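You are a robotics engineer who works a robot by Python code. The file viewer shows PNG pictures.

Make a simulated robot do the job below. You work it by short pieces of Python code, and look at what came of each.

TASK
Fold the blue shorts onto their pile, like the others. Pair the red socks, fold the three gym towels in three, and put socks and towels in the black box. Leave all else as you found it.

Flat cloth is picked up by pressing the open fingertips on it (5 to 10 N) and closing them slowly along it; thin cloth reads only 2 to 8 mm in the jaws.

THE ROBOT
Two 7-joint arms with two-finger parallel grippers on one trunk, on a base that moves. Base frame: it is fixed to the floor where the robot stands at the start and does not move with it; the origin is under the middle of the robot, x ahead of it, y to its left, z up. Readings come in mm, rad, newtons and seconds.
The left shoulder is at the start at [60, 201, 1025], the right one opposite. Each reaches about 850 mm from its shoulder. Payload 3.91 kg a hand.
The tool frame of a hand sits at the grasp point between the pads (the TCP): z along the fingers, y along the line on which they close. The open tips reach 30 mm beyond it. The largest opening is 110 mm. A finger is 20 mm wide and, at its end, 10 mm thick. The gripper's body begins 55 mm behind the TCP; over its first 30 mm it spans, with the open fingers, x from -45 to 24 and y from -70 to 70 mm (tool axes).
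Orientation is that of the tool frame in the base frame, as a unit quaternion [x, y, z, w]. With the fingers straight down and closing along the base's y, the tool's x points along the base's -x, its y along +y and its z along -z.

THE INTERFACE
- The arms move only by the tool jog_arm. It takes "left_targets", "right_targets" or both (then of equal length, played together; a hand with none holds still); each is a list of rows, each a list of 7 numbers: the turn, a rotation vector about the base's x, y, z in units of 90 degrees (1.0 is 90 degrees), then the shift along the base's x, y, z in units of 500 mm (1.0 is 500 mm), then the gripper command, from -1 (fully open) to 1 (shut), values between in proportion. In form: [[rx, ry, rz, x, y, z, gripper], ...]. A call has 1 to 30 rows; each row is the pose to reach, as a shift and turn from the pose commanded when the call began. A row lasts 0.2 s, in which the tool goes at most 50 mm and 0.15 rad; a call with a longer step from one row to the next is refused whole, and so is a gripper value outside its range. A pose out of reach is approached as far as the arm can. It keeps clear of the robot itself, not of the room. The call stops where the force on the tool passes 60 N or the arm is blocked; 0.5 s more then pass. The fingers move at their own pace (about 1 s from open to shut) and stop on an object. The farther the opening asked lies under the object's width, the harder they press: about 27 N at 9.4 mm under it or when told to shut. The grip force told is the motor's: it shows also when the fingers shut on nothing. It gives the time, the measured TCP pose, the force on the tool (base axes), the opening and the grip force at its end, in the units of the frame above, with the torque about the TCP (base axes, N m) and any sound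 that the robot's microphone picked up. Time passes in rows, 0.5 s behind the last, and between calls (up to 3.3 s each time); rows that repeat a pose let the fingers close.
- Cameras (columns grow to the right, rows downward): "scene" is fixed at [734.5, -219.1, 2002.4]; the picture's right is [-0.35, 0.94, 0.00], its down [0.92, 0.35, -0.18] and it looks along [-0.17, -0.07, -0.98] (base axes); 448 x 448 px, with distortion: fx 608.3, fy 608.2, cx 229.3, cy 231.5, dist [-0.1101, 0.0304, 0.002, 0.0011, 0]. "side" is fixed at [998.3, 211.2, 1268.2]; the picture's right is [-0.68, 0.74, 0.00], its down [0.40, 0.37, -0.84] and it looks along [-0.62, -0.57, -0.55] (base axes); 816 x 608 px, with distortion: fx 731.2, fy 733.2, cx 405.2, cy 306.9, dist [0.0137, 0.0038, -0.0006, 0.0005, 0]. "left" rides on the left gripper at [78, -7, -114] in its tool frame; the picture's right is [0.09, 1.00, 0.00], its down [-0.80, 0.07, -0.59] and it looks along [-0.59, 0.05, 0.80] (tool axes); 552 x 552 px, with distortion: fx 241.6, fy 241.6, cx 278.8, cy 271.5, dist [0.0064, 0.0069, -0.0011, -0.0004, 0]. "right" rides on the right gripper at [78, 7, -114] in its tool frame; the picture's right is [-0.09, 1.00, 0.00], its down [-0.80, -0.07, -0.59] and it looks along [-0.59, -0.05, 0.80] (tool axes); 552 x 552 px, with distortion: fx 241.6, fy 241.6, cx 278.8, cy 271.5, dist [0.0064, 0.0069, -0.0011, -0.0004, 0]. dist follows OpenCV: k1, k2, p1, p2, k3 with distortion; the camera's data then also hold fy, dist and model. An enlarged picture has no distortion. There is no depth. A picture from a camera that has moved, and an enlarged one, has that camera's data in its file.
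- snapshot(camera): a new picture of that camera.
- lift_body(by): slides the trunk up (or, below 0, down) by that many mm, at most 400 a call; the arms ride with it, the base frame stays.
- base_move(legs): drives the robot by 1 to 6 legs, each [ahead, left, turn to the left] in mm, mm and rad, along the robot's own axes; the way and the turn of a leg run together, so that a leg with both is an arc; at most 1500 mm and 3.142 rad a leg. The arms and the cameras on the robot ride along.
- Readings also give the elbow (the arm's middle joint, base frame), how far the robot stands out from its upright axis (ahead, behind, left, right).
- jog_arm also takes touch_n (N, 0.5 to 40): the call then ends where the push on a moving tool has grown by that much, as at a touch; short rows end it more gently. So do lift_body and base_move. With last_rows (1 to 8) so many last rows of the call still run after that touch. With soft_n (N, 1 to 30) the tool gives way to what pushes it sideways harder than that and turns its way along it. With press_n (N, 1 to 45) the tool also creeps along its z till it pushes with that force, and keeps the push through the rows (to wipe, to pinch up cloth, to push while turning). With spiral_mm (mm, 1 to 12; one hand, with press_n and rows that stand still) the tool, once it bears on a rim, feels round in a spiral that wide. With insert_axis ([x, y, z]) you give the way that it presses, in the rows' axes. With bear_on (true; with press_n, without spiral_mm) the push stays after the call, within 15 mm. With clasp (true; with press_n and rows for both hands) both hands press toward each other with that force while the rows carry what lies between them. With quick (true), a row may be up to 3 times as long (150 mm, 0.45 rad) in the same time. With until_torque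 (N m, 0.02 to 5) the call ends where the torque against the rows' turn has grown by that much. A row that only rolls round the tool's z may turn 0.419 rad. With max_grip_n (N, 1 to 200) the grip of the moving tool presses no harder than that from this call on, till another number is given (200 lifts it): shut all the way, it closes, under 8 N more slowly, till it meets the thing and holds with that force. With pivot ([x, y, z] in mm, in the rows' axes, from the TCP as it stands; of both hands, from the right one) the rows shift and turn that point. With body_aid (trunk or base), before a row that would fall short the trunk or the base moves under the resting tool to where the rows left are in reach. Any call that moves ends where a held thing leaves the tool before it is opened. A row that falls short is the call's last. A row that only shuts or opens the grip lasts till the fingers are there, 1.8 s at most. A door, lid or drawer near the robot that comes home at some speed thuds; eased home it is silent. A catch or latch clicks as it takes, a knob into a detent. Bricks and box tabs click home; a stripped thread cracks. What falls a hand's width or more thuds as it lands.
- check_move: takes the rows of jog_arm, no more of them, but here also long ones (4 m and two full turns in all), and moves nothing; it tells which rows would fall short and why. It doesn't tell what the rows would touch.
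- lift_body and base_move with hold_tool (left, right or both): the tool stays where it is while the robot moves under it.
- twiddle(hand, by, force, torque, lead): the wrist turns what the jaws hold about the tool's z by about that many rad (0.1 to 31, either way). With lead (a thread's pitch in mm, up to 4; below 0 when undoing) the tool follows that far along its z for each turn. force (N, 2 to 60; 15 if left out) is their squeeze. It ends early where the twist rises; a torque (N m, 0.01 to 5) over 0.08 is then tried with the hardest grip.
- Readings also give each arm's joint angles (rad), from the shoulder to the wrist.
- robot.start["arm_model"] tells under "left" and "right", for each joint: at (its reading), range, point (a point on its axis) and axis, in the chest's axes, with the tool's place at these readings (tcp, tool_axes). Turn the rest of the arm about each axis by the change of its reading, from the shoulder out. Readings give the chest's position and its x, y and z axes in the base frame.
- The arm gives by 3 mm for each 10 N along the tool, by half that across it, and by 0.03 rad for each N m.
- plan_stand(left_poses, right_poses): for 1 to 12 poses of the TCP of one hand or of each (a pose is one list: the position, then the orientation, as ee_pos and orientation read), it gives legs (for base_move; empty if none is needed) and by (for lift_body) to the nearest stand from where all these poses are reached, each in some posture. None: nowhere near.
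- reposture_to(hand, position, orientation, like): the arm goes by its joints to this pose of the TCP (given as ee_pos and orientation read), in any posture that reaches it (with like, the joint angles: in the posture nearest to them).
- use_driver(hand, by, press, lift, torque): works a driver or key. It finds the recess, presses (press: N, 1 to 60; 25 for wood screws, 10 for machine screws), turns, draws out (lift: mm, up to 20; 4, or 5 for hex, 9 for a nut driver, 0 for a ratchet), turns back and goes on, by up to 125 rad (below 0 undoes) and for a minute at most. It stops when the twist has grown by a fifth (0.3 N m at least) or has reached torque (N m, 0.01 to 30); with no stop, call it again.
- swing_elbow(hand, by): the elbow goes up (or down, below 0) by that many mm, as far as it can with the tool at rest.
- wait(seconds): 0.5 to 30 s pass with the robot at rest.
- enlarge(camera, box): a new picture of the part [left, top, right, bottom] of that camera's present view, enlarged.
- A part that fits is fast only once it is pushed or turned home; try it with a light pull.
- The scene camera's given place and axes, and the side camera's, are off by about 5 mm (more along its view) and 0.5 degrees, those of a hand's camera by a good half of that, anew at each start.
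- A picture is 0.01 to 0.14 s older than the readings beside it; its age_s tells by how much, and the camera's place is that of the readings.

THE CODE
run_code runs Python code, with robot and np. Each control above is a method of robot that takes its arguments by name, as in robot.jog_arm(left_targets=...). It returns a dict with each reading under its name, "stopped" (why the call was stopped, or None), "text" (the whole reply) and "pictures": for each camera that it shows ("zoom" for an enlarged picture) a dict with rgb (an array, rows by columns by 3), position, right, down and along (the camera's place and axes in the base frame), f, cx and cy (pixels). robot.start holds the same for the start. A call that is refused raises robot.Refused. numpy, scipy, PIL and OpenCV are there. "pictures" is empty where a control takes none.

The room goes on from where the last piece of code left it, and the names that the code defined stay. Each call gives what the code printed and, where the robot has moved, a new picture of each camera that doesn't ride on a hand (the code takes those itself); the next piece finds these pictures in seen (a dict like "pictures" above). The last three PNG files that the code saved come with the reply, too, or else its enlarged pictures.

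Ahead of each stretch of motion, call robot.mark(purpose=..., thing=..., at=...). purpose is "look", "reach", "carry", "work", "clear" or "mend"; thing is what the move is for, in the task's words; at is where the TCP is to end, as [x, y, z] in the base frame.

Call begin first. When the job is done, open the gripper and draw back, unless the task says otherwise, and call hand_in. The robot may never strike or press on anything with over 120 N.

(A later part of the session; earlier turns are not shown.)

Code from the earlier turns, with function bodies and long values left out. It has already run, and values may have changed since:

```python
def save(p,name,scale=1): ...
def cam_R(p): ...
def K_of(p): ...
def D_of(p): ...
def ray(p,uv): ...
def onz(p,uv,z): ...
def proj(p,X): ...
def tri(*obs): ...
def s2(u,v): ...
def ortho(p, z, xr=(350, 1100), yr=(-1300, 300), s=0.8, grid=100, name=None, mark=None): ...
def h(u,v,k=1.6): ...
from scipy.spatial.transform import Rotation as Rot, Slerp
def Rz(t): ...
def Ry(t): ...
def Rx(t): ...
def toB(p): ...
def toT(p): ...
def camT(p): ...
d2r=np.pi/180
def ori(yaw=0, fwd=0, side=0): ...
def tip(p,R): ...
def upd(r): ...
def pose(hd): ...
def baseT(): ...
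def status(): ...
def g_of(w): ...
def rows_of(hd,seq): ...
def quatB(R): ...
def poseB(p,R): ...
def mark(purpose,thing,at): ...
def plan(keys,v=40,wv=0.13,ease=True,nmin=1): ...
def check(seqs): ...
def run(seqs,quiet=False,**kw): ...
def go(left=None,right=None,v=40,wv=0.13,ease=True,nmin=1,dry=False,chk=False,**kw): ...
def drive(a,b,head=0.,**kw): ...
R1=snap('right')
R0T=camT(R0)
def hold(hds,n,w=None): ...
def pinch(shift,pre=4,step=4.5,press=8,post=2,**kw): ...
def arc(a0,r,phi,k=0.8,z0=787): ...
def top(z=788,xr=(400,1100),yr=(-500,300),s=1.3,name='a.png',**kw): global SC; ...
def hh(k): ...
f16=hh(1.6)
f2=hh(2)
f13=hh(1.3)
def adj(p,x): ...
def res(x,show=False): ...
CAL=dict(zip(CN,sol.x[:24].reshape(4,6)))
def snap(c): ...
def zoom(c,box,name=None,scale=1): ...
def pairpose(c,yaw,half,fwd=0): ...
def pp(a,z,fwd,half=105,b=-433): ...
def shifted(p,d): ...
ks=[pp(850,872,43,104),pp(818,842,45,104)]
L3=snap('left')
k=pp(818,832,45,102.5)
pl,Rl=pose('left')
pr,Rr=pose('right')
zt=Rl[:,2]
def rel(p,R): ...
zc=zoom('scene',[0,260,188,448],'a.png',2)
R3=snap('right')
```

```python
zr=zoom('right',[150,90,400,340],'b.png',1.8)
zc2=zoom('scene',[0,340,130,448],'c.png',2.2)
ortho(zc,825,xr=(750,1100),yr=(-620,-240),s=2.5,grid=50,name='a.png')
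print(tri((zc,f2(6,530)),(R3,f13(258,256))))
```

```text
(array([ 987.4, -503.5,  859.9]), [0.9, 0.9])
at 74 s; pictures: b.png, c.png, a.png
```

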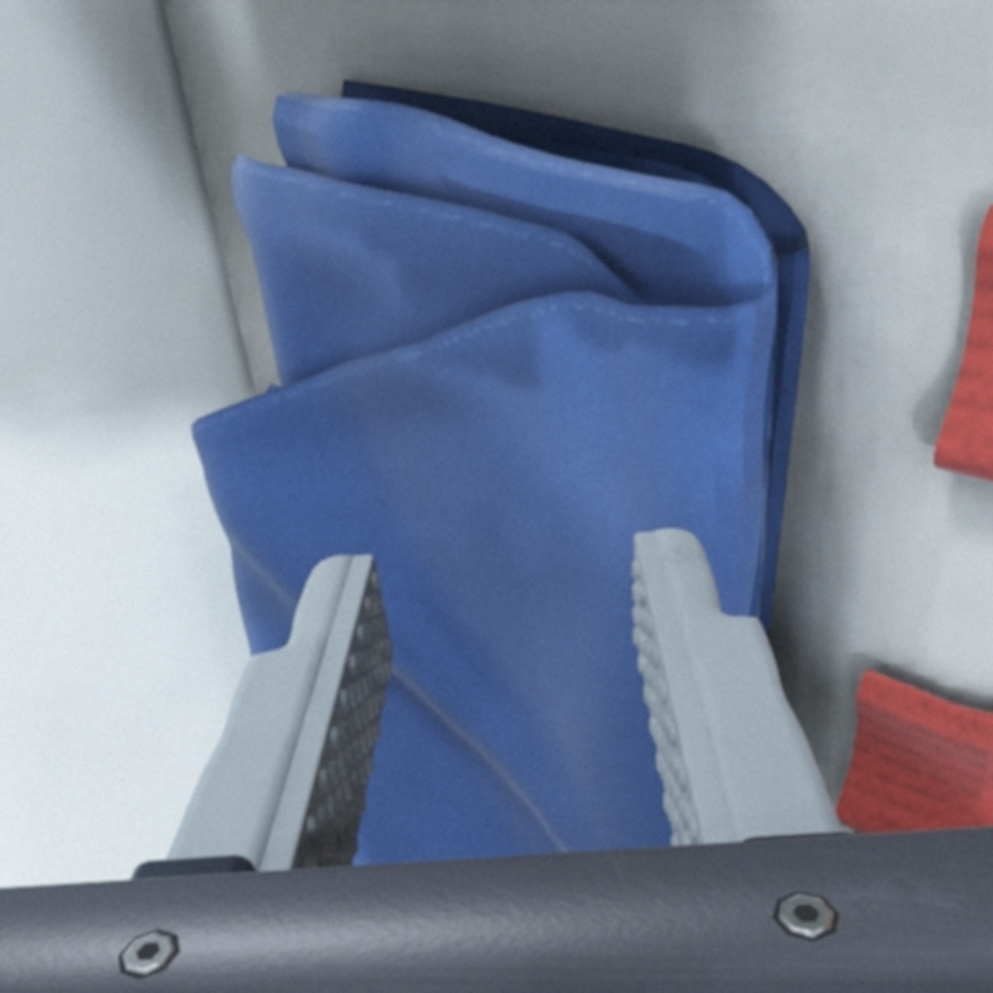

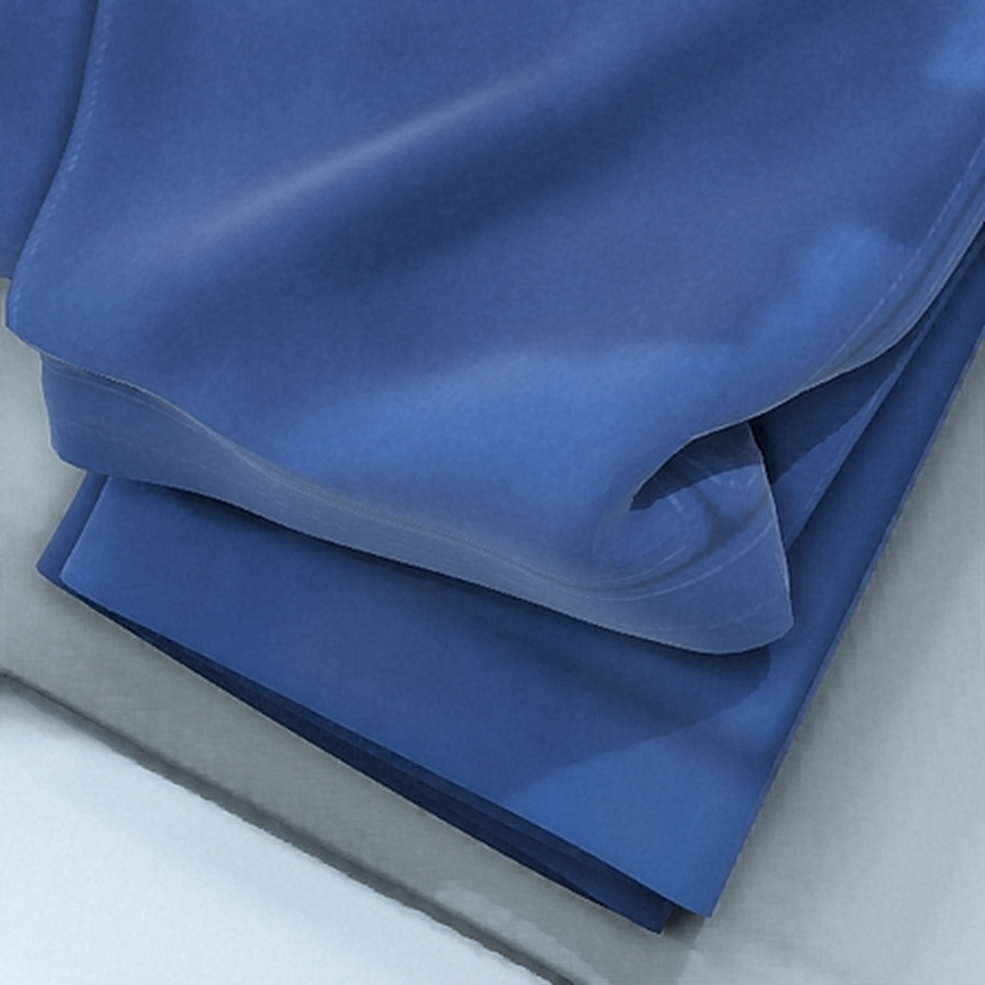

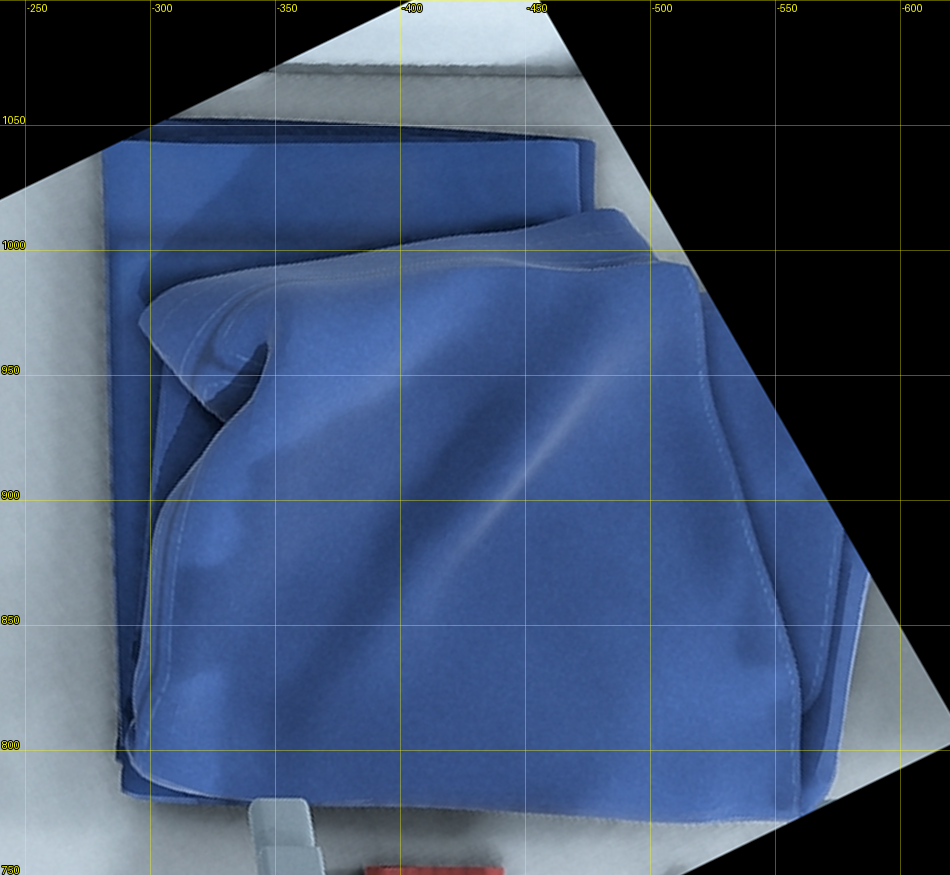

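```python
print('bottom far-left',onz(R3,f13(232,29),779),onz(R3,f13(300,0),779))
for z in(840,860,880,900): print(z,'top far-left',onz(R3,f13(160,38),z),onz(R3,f13(135,0),z))
R1c=adj(R1,CAL['right']);R0c=adj(R0T,CAL['right'])
print('near bottom',onz(R1c,[f16(0,465),f16(200,452)],779))
for z in(840,860,880,900): print(z,'near rim',onz(R1c,[f16(0,497),f16(180,481)],z).round().tolist(),onz(R0c,[f16(0,648),f16(75,646)],z).round().tolist(),'far right',onz(R1c,f16(55,614),z))
zr=zoom('right',[60,0,300,120],'b.png',1.6)
```

```text
bottom far-left [1071.2 -700.2  779. ] [ 951.7 -696.   779. ]
840 top far-left [1108.7 -696.2  840. ] [1138.1 -726.4  840. ]
860 top far-left [1056.5 -686.9  860. ] [1082.6 -713.7  860. ]
880 top far-left [1004.3 -677.6  880. ] [1027. -701.  880.]
900 top far-left [ 952.1 -668.4  900. ] [ 971.5 -688.3  900. ]
near bottom [[  828.2 -1032.8   779. ]
 [  832.8  -759.1   779. ]]
840 near rim [[833.0, -976.0, 840.0], [829.0, -749.0, 840.0]] [[856.0, -899.0, 840.0], [853.0, -797.0, 840.0]] far right [ 1088.9 -1094.3   840. ]
860 near rim [[816.0, -942.0, 860.0], [812.0, -729.0, 860.0]] [[813.0, -853.0, 860.0], [810.0, -758.0, 860.0]] far right [ 1056.9 -1053.5   860. ]
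880 near rim [[799.0, -908.0, 880.0], [796.0, -708.0, 880.0]] [[769.0, -806.0, 880.0], [767.0, -719.0, 880.0]] far right [ 1025.  -1012.6   880. ]
900 near rim [[782.0, -874.0, 900.0], [779.0, -687.0, 900.0]] [[726.0, -760.0, 900.0], [724.0, -681.0, 900.0]] far right [ 993.  -971.7  900. ]
at 74 s; pictures: b.png
```

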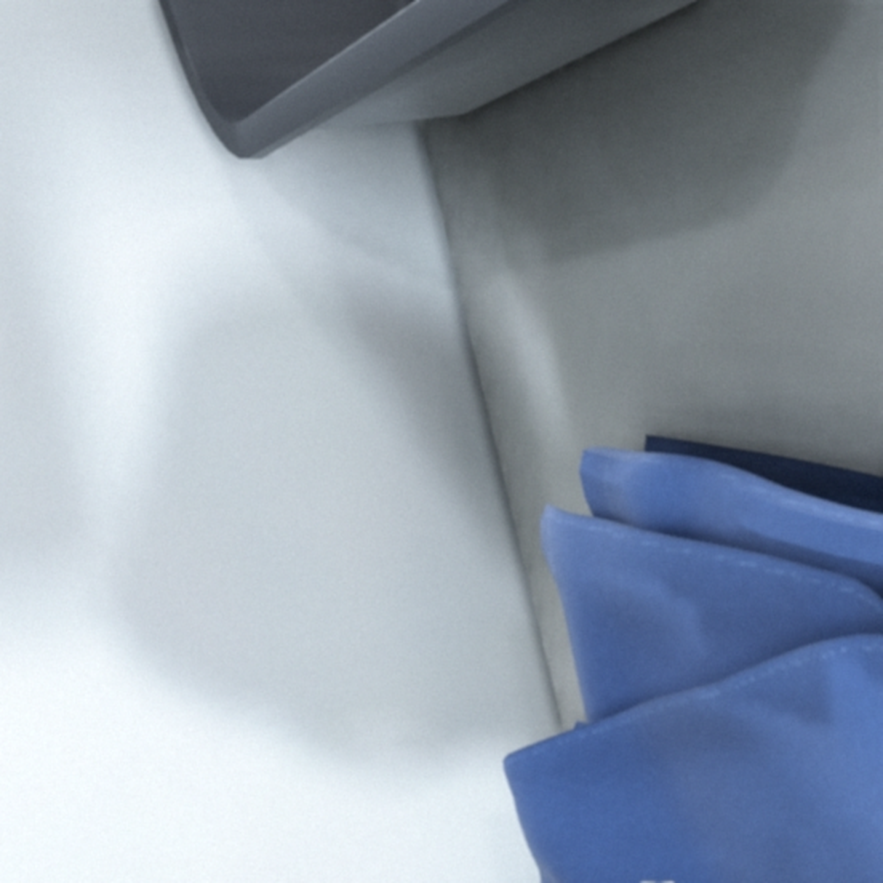

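```python
RLa=ori(0,20,-30);RRa=ori(0,20,35)
kl=[(tip([930,-275,895],RLa),RLa,40)]
kr=[(tip([935,-560,890],RRa),RRa,10)]
go(left=kl,right=kr,dry=True)
mark('mend','blue shorts',kl[0][0])
go(left=kl,right=kr,v=35)
L3=snap('left');R3=snap('right');save(L3,'a.png',1.6);save(R3,'b.png',1.6)
```

```text
check 16 rows: every row is in reach
  note: ["left joints allow a turn about the tool's z of: [5.76, -0.524]", "right joints allow a turn about the tool's z of: [3.491, -3.491]"]
t 78.4 stopped None base [ 248. -440.] -0.018 chest z 1095.0
  left tcp [ 920.2 -261.1  919.5] tip [ 930.5 -275.2  895.1] z [0.34, -0.47, -0.81] y [-0.0, 0.86, -0.5] w 40.7 F [ 0.1 -0.1 -0.2] gf 0.1 q [-0.25, 1.13, -0.83, 1.16, -1.92, -0.99, 2.42] elb [605.0, -266.0, 1256.0]
  right tcp [ 925.2 -575.9  913.6] tip [ 935.3 -559.7  890.5] z [0.34, 0.54, -0.77] y [0.0, 0.82, 0.58] w 10.4 F [-0.3 -0.3 -0.1] gf 0.1 q [0.38, 1.14, 0.62, 1.12, -0.4, 0.69, 0.14] elb [586.0, -801.0, 1189.0]
at 78 s; pictures: scene, side, a.png, b.png
```

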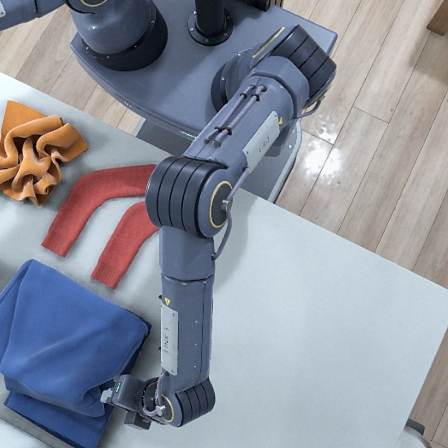

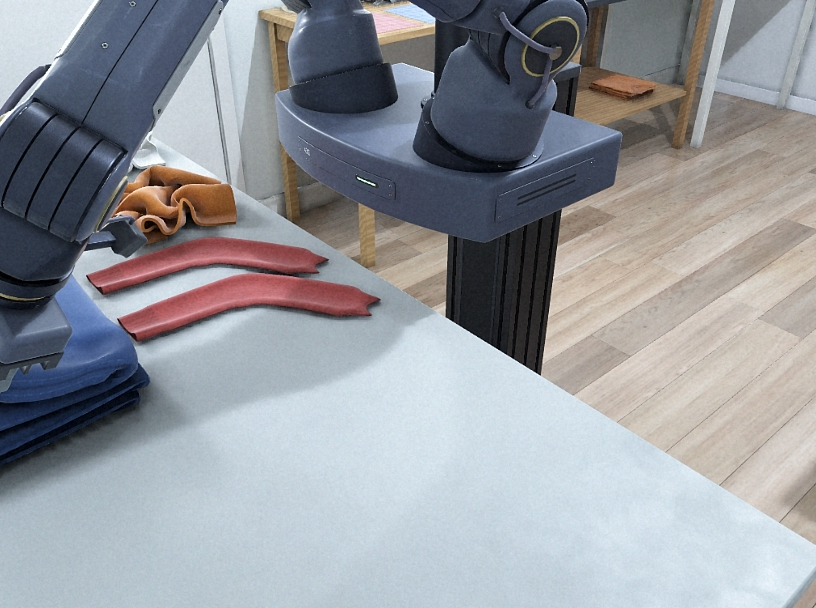

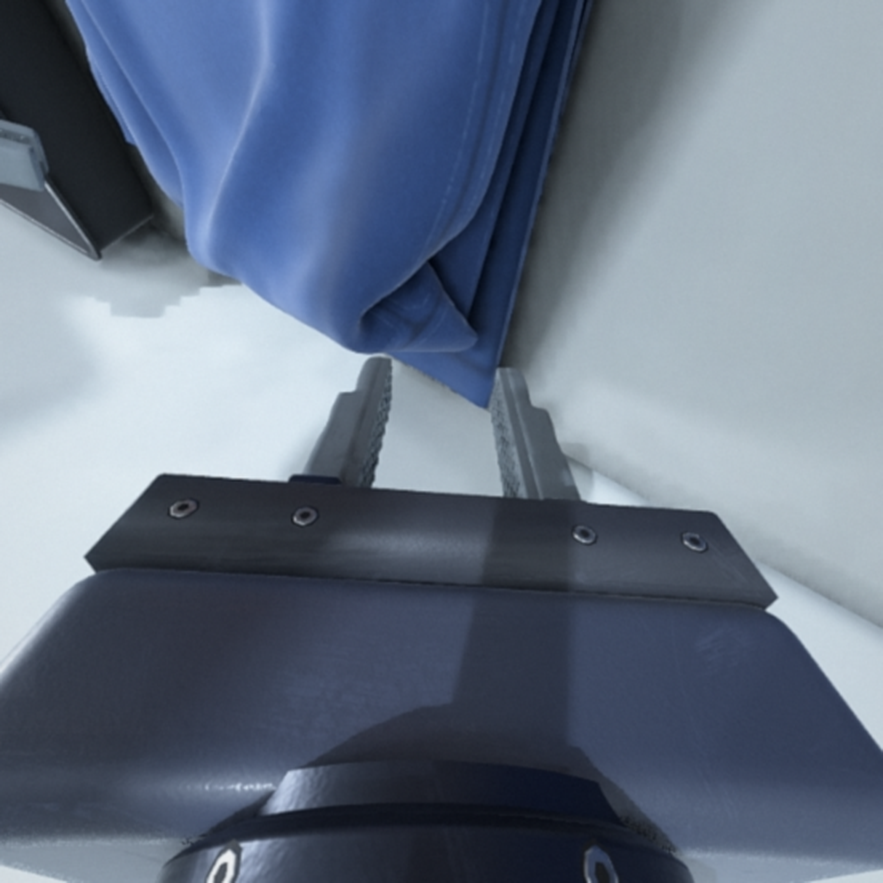

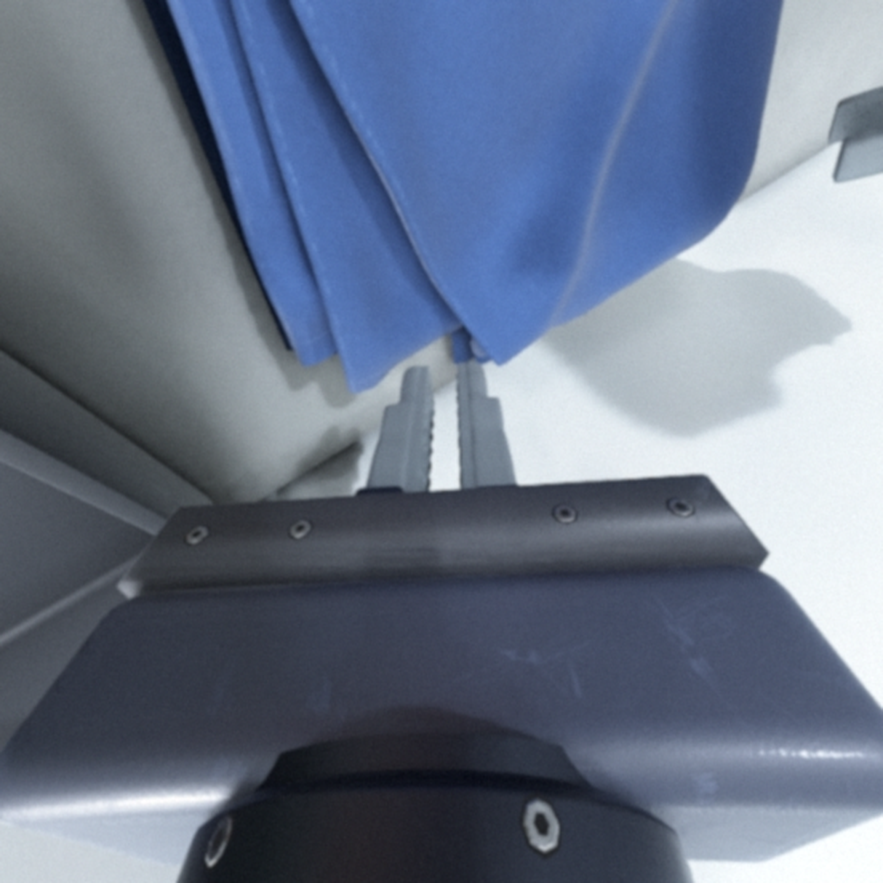

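```python
zl=zoom('left',[190,120,340,270],'a.png',1.8)
zr=zoom('right',[190,130,340,280],'b.png',1.8)
f18=hh(1.8);f22=hh(2.2)
print('corner',tri((L3,f16(478,338)),(zc2,f22(792,625))))
print('pocket under',tri((L3,f16(429,263)),(zc2,f22(749,424))))
print('pocket apex',tri((L3,f16(358,320)),(zc2,f22(632,505))))
print('right crest',tri((R3,f16(497,364)),(zc2,f22(8,325))))
print('right low',tri((R3,f16(453,360)),(zc2,f22(58,455))))
print('hem corner top',onz(R3,f16(353,392),815))
```

```text
corner (array([ 971.1, -296. ,  821.8]), [0.1, 0.1])
pocket under (array([ 930.1, -328.4,  830.7]), [0.2, 0.2])
pocket apex (array([ 951.2, -341.8,  872.3]), [4.1, 4.1])
right crest (array([ 985.9, -503.6,  859.8]), [0.1, 0.1])
right low (array([1024.1, -496.4,  803.2]), [4.4, 4.4])
hem corner top [ 991.5 -581.8  815. ]
at 78 s; pictures: a.png, b.png
```

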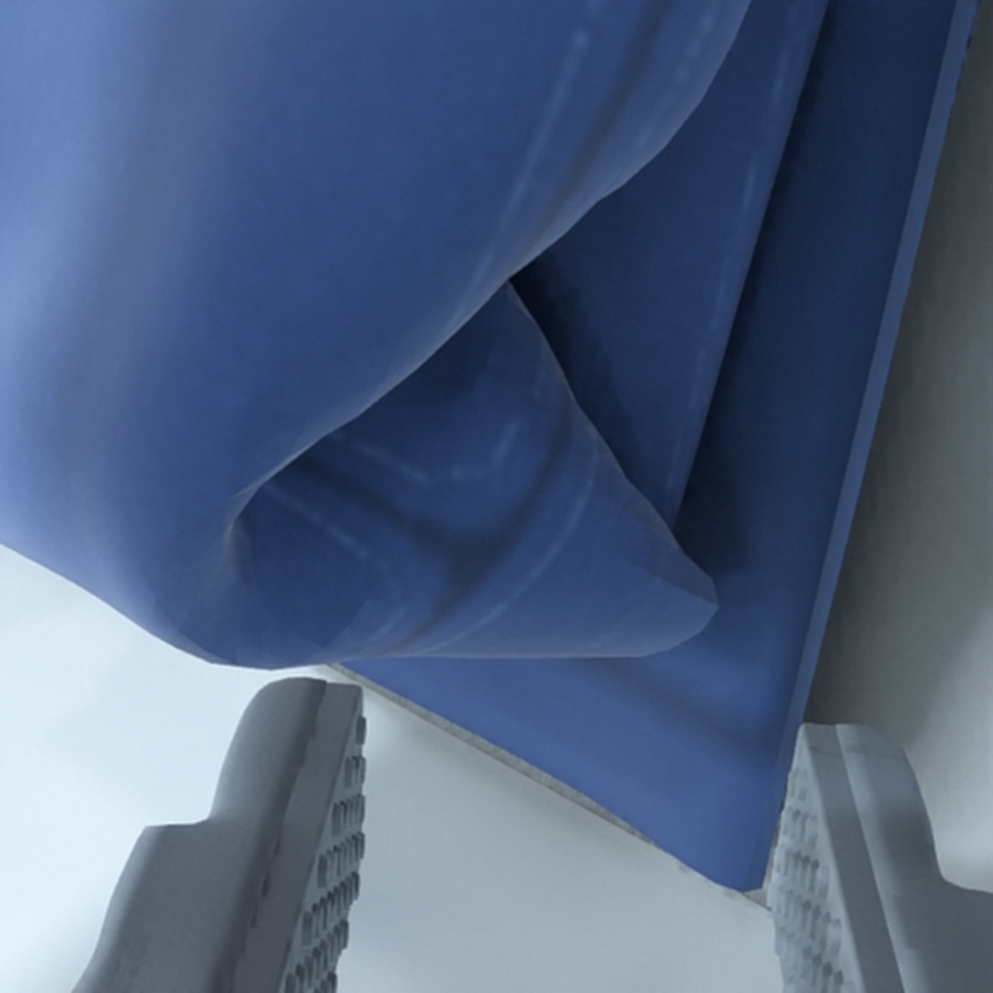

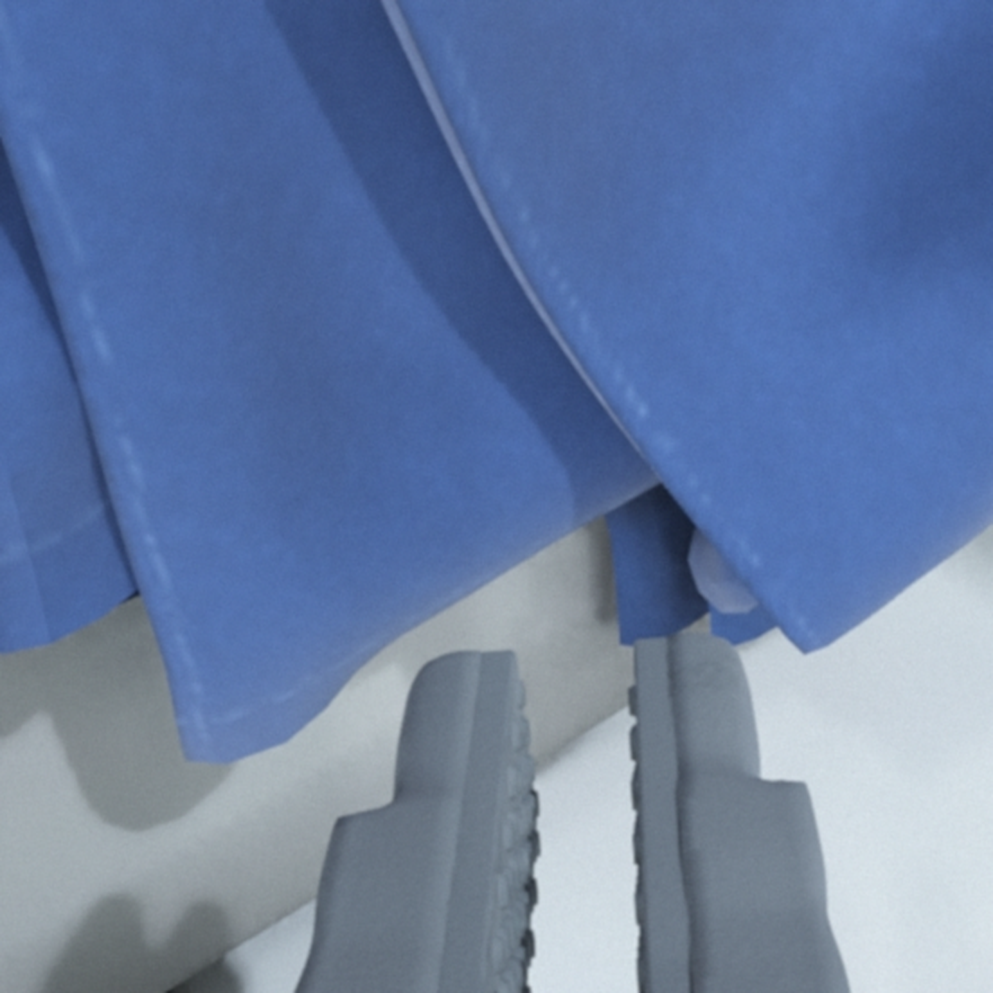

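```python
def curve_match(pa,uvs,pb,poly):
    """for each pixel in view a, best point on polyline in view b"""
    poly=np.array(poly,float);t=np.linspace(0,len(poly)-1,200)
    P=np.c_[np.interp(t,range(len(poly)),poly[:,0]),np.interp(t,range(len(poly)),poly[:,1])];out=[]
    for uv in uvs:
        b=min((tri((pa,uv),(pb,q)) for q in P),key=lambda r:r[1][0]);out.append((b[0].round().tolist(),b[1][0]))
    return out
print('left edge',curve_match(zl,[f18(*p) for p in[(745,10),(670,142),(590,210),(510,280),(400,370),(260,480)]],zc2,[f22(*p) for p in[(985,215),(940,285),(890,345),(810,392),(749,422),(690,442),(640,490)]]))
print('leg edge',curve_match(zl,[f18(*p) for p in[(815,50),(750,270),(690,490)]],zc2,[f22(*p) for p in[(985,230),(930,310),(860,425),(790,545)]]))
print('right edge',curve_match(zr,[f18(*p) for p in[(385,5),(460,160),(540,320),(660,480),(806,650)]],zc,[f2(*p) for p in[(100,150),(75,300),(50,410),(20,490),(6,530)]]))
RLh=ori(0,18,-50);RRh=ori(0,18,50)
kl=[(tip(p,RLh),RLh,0) for p in[(912,-285,850),(915,-310,829),(918,-345,828),(990,-345,830),(1030,-322,830),(1040,-265,835)]]
kr=[(tip(p,RRh),RRh,0) for p in[(955,-535,850),(958,-510,833),(960,-470,830),(1000,-465,830),(1035,-480,830),(1042,-520,835)]]
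q=go(left=kl,right=kr,v=15,dry=True)
```

```text
left edge [([887.0, -302.0, 831.0], 0.1), ([905.0, -311.0, 828.0], 0.0), ([896.0, -302.0, 860.0], 0.0), ([891.0, -298.0, 881.0], 0.0), ([887.0, -294.0, 903.0], 0.0), ([882.0, -291.0, 924.0], 0.0)]
leg edge [([901.0, -304.0, 806.0], 0.0), ([928.0, -306.0, 810.0], 0.0), ([954.0, -305.0, 822.0], 1.1)]
right edge [([895.0, -535.0, 829.0], 0.1), ([914.0, -529.0, 829.0], 0.1), ([938.0, -522.0, 830.0], 0.1), ([961.0, -513.0, 842.0], 0.1), ([987.0, -503.0, 861.0], 0.2)]
check 25 rows: left hand would fall short: row 19, 20, 21, 22, 23, 24, 25 (row 19: joint 4 at its end (1 is at the shoulder); short by 11.0 mm and 0.0 rad; no clear posture reaches the last pose from here; it does with the base 100.0 mm ahead and 0.0 to the left; it does with the tool turned by [-0.035, -0.332, 0.401] rad about the base axes; with body_aid the robot looks for a place from which the rows are in reach)
right hand would fall short: row 18, 19, 20, 21, 22, 23, 24, 25 (row 18: joint 4 at its end (1 is at the shoulder); short by 5.0 mm and 0.0 rad; no clear posture reaches the last pose from here; it does with the base 100.0 mm ahead and 0.0 to the left; it does with the tool turned by [-0.035, -0.332, -0.401] rad about the base axes; with body_aid the robot looks for a place from which the rows are in reach)
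at 78 s; pictures: scene, side
```

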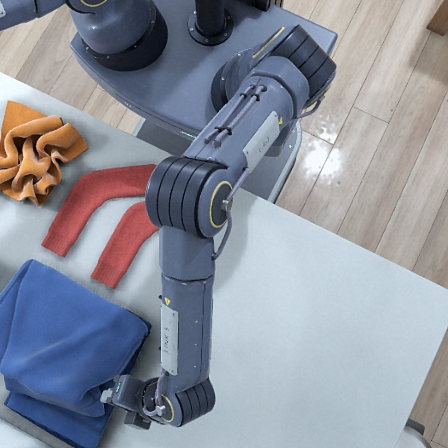

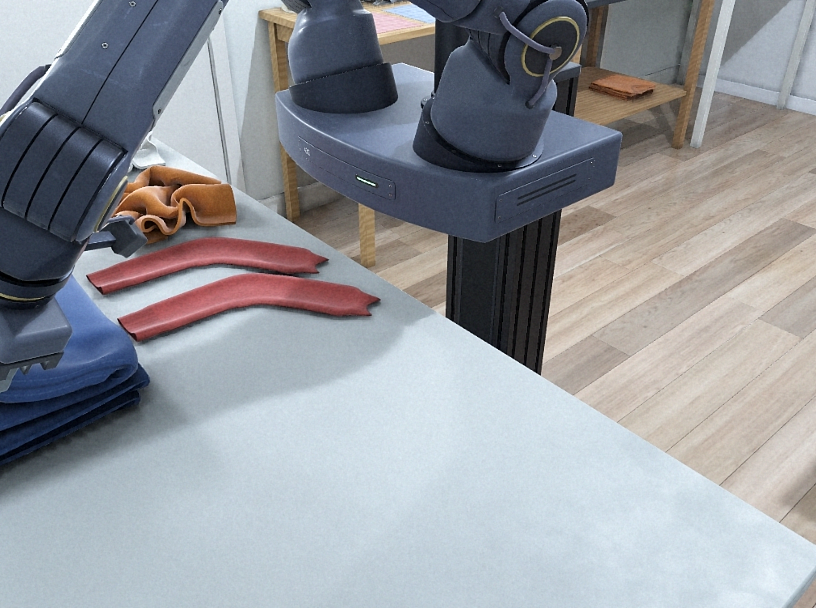

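```python
RLd=ori(0,33,-8)
kl=[(tip([960,-305,860],RLd),RLd,4),(tip([968,-311,828],RLd),RLd,0)]
q=go(left=kl+[(tip([1045,-298,815],RLd),RLd,0)],v=20,dry=True)
mark('mend','blue shorts',tip([1040,-298,815],RLd))
go(left=kl,v=20)
run(hold(['left'],8),press_n=3)
L3=snap('left');save(L3,'a.png',1.6)
```

```text
check 11 rows: every row is in reach
  note: ["left joints allow a turn about the tool's z of: [5.934, -0.698]"]
t 80.1 stopped None base [ 248. -440.] -0.018 chest z 1095.0
  left tcp [ 951.2 -307.2  853. ] tip [ 967.6 -310.8  828.1] z [0.55, -0.12, -0.83] y [-0.0, 0.99, -0.14] w 0.0 F [-0.9  0.6  1.1] gf 20.4 q [-0.45, 1.33, -0.87, 1.22, -1.82, -0.45, 2.35] elb [602.0, -352.0, 1219.0]
  right tcp [ 924.9 -576.2  913.7] tip [ 935.1 -559.9  890.6] z [0.34, 0.54, -0.77] y [0.0, 0.82, 0.58] w 10.4 F [ 0.  -0.3  0. ] gf 0.1 q [0.38, 1.14, 0.62, 1.12, -0.4, 0.69, 0.14] elb [586.0, -801.0, 1190.0]
  note: ['left_mean force: [-0.94, 0.6, 1.39]', 'right_mean force: [-0.08, -0.17, 0.04]', "left joints allow a turn about the tool's z of: [5.934, -0.698]"]
t 81.8 stopped None base [ 248. -440.] -0.018 chest z 1095.0
  left tcp [ 952.6 -307.5  851.9] tip [ 968.9 -311.1  827. ] z [0.54, -0.12, -0.83] y [-0.0, 0.99, -0.15] w 0.0 F [-1.2  0.3  1.9] gf 20.7 q [-0.45, 1.34, -0.87, 1.21, -1.83, -0.45, 2.36] elb [603.0, -352.0, 1218.0]
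  right tcp [ 925.1 -576.1  913.6] tip [ 935.3 -559.9  890.5] z [0.34, 0.54, -0.77] y [0.0, 0.82, 0.57] w 10.4 F [ 0.  -0.1  0. ] gf 0.1 q [0.38, 1.14, 0.62, 1.12, -0.4, 0.69, 0.14] elb [586.0, -801.0, 1189.0]
at 82 s; pictures: scene, side, a.png
```

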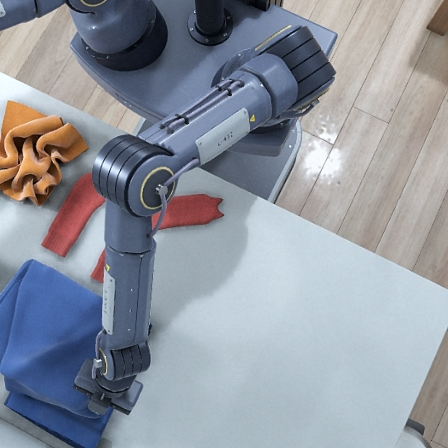

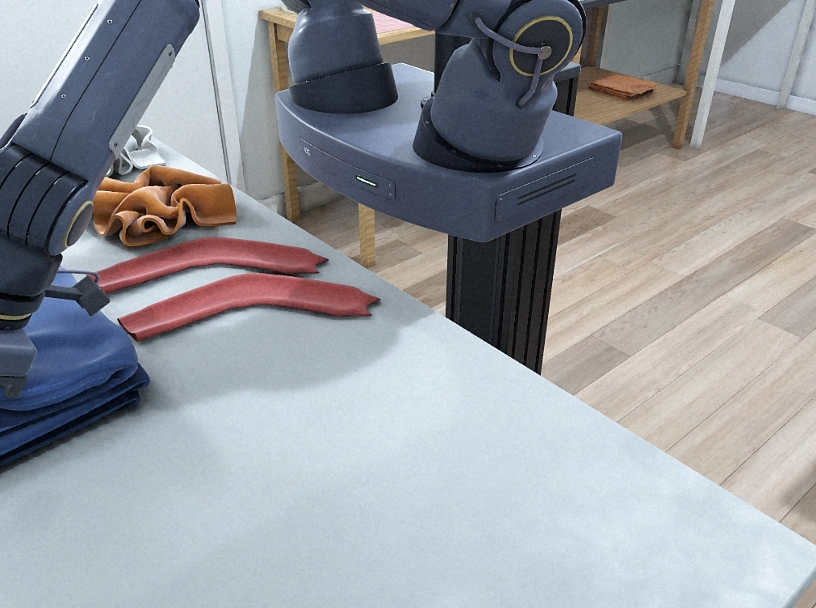

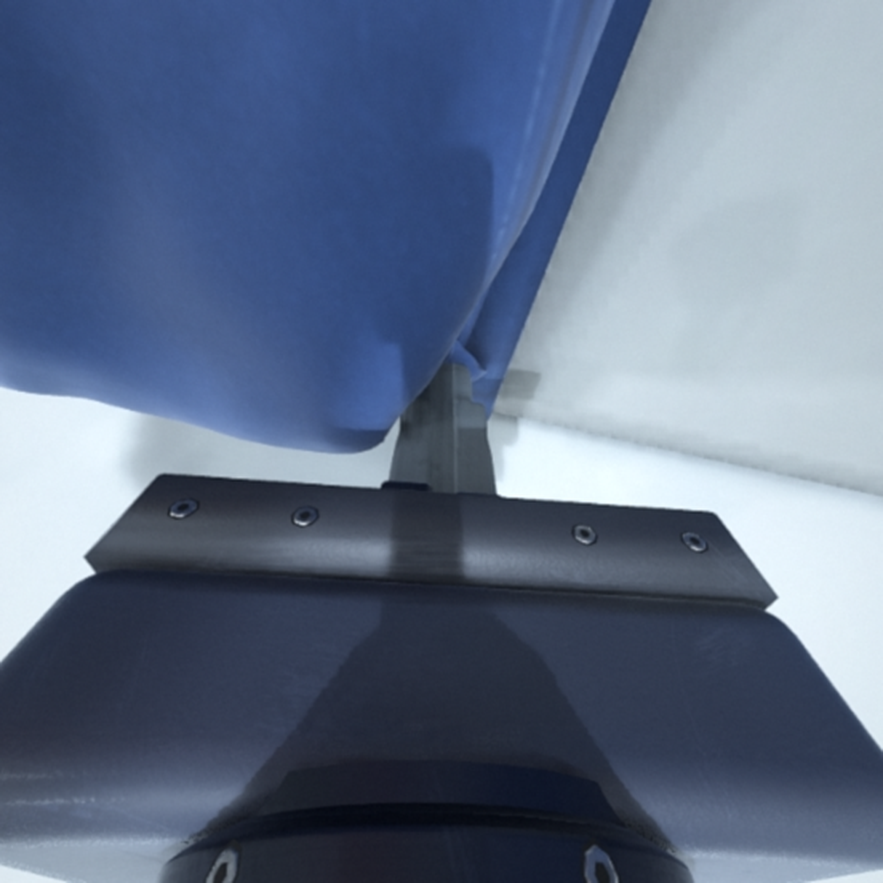

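```python
p,R=pose('left')
go(left=[(p+[55,10,-6],R,0)],v=5,press_n=3.5)
L3=snap('left');save(L3,'a.png',1.4)
zc=zoom('scene',[0,260,188,448],'b.png',2)
R3=snap('right');save(R3,'c.png',1.3)
```

```text
note: ["left joints allow a turn about the tool's z of: [5.934, -0.349]"]
t 84.7 stopped None base [ 248. -440.] -0.018 chest z 1095.0
  left tcp [1006.3 -297.1  846.6] tip [1022.6 -300.7  821.7] z [0.54, -0.12, -0.83] y [-0.0, 0.99, -0.14] w 0.0 F [-0.3 -0.  -0.3] gf 20.4 q [-0.35, 1.48, -1.0, 0.88, -1.93, -0.6, 2.61] elb [624.0, -341.0, 1164.0]
  right tcp [ 925.1 -576.1  913.6] tip [ 935.3 -559.9  890.5] z [0.34, 0.54, -0.77] y [0.0, 0.82, 0.57] w 10.4 F [-0.1 -0.1  0.3] gf 0.1 q [0.38, 1.14, 0.62, 1.12, -0.4, 0.69, 0.14] elb [586.0, -801.0, 1190.0]
at 85 s; pictures: scene, side, a.png, b.png, c.png
```

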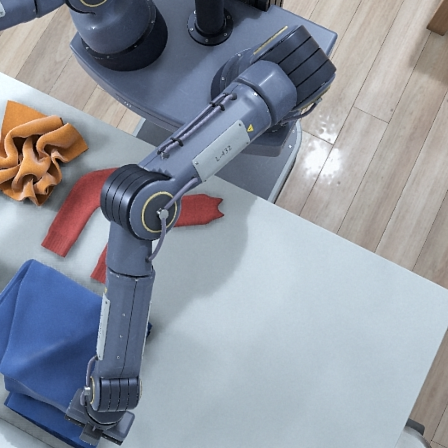

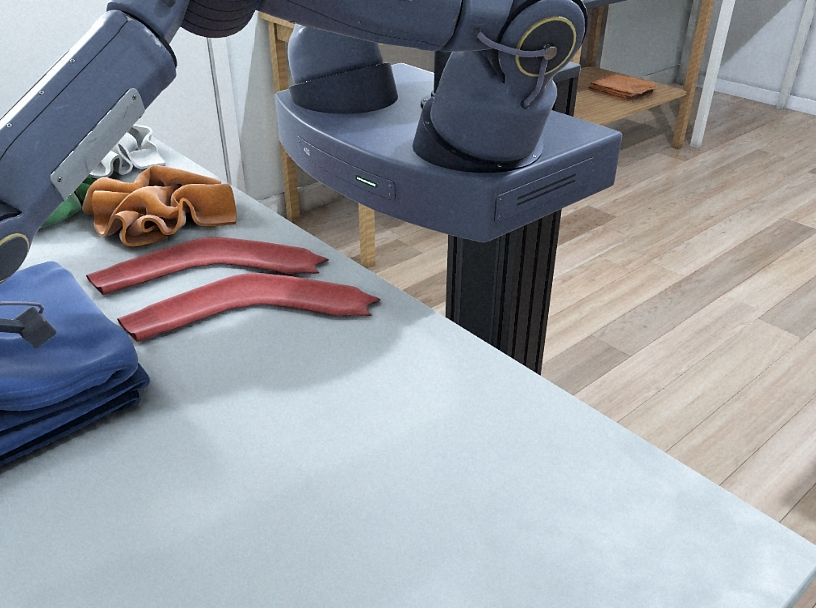

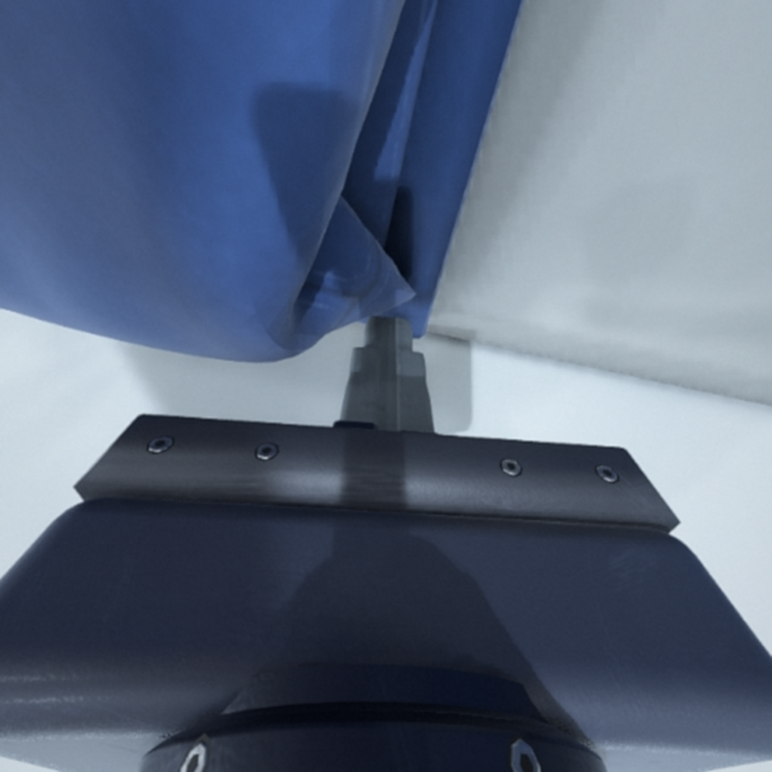

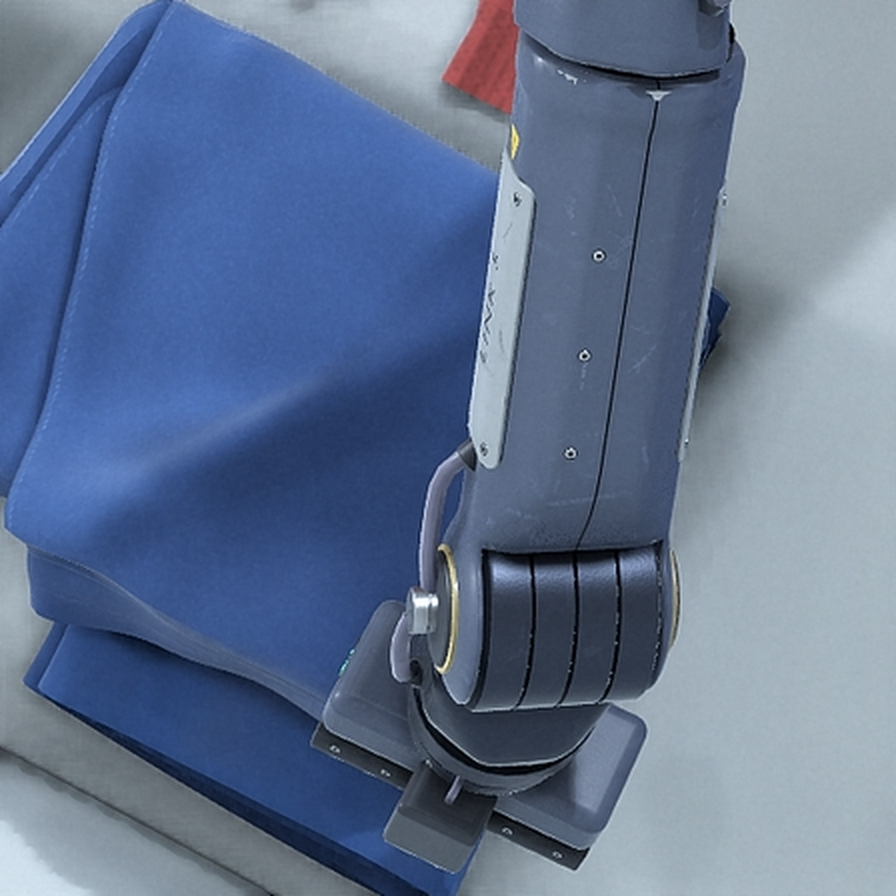

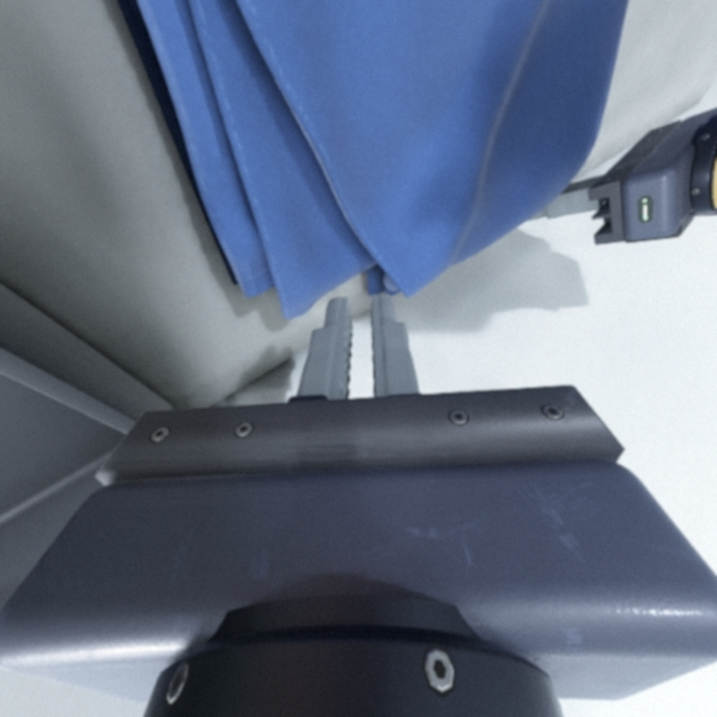

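```python
f14=hh(1.4)
print(onz(L3,f14(415,293),822),onz(L3,f14(343,195),830))
def lean(yaw,tilt,dirdeg):
    """yaw about vertical, then fingers lean by tilt toward the horizontal direction dirdeg (0=+a, 90=+b)"""
    ax=np.array([np.sin(dirdeg*d2r),-np.cos(dirdeg*d2r),0])
    return Rot.from_rotvec(ax*tilt*d2r).as_matrix()@ori(yaw)
RG=lean(30,42,-55);print(RG.round(2).tolist())
RE=lean(5,50,-55)
c=np.array([975,-322,830.])
kl=[(tip([1005,-270,860],RLd),lean(10,35,-25),30),(tip(c-RG[:,2]*45+[0,5,0],RG),RG,46),(tip(c,RG),RG,46),(tip([1035,-308,825],RE),RE,46)]
q=go(left=kl,v=20,dry=True)
```

```text
[ 987.1 -295.8  822. ] [ 942.7 -319.2  830. ]
[[-0.85, -0.35, 0.38], [-0.52, 0.66, -0.55], [-0.06, -0.67, -0.74]]
check 16 rows: every row is in reach
at 85 s; pictures: scene, side
```

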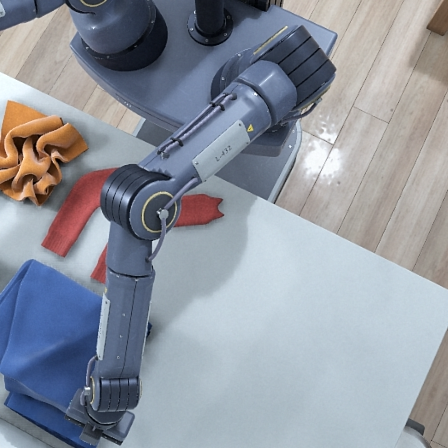

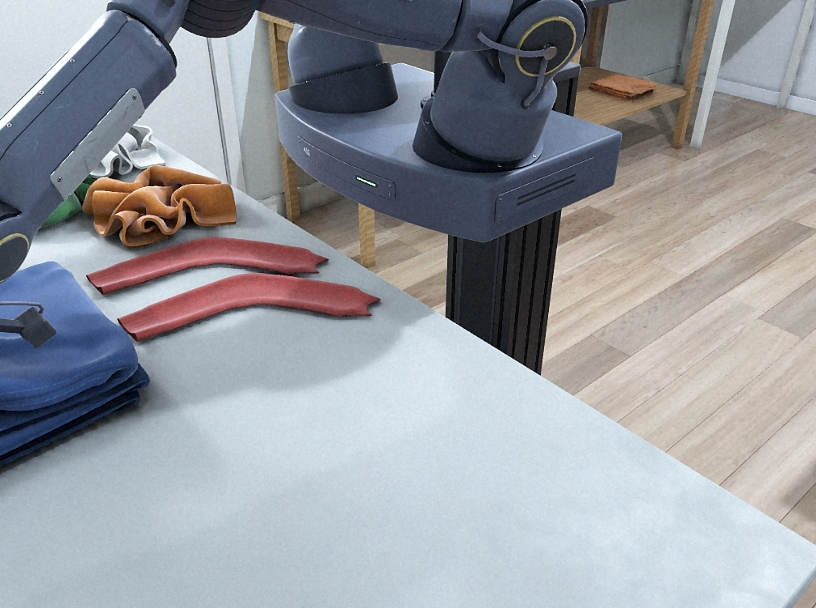

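```python
c=np.array([981,-326,832.])
kl=[(tip([1005,-268,862],RLd),lean(10,35,-25),30),(tip(c-RG[:,2]*42+[0,8,-2],RG),RG,46)]
mark('mend','blue shorts',tip(c,RG))
go(left=kl,v=20)
L3=snap('left');save(L3,'a.png',1.6)
zl=zoom('left',[190,120,370,300],'b.png',1.8)
```

```text
note: ["left joints allow a turn about the tool's z of: [6.109, -0.175]"]
t 86.9 stopped None base [ 248. -440.] -0.018 chest z 1095.0
  left tcp [ 953.6 -278.3  884.4] tip [ 965.3 -294.7  862.2] z [0.39, -0.55, -0.74] y [-0.35, 0.66, -0.67] w 44.8 F [ 0.1 -0.1 -0.4] gf 0.1 q [-0.17, 1.27, -0.8, 1.01, -1.76, -1.0, 2.78] elb [626.0, -261.0, 1209.0]
  right tcp [ 925.2 -575.8  913.6] tip [ 935.3 -559.6  890.5] z [0.34, 0.54, -0.77] y [0.0, 0.82, 0.57] w 10.4 F [ 0.1 -0.4  0. ] gf 0.2 q [0.38, 1.14, 0.62, 1.12, -0.4, 0.69, 0.14] elb [586.0, -801.0, 1190.0]
at 87 s; pictures: scene, side, a.png, b.png
```

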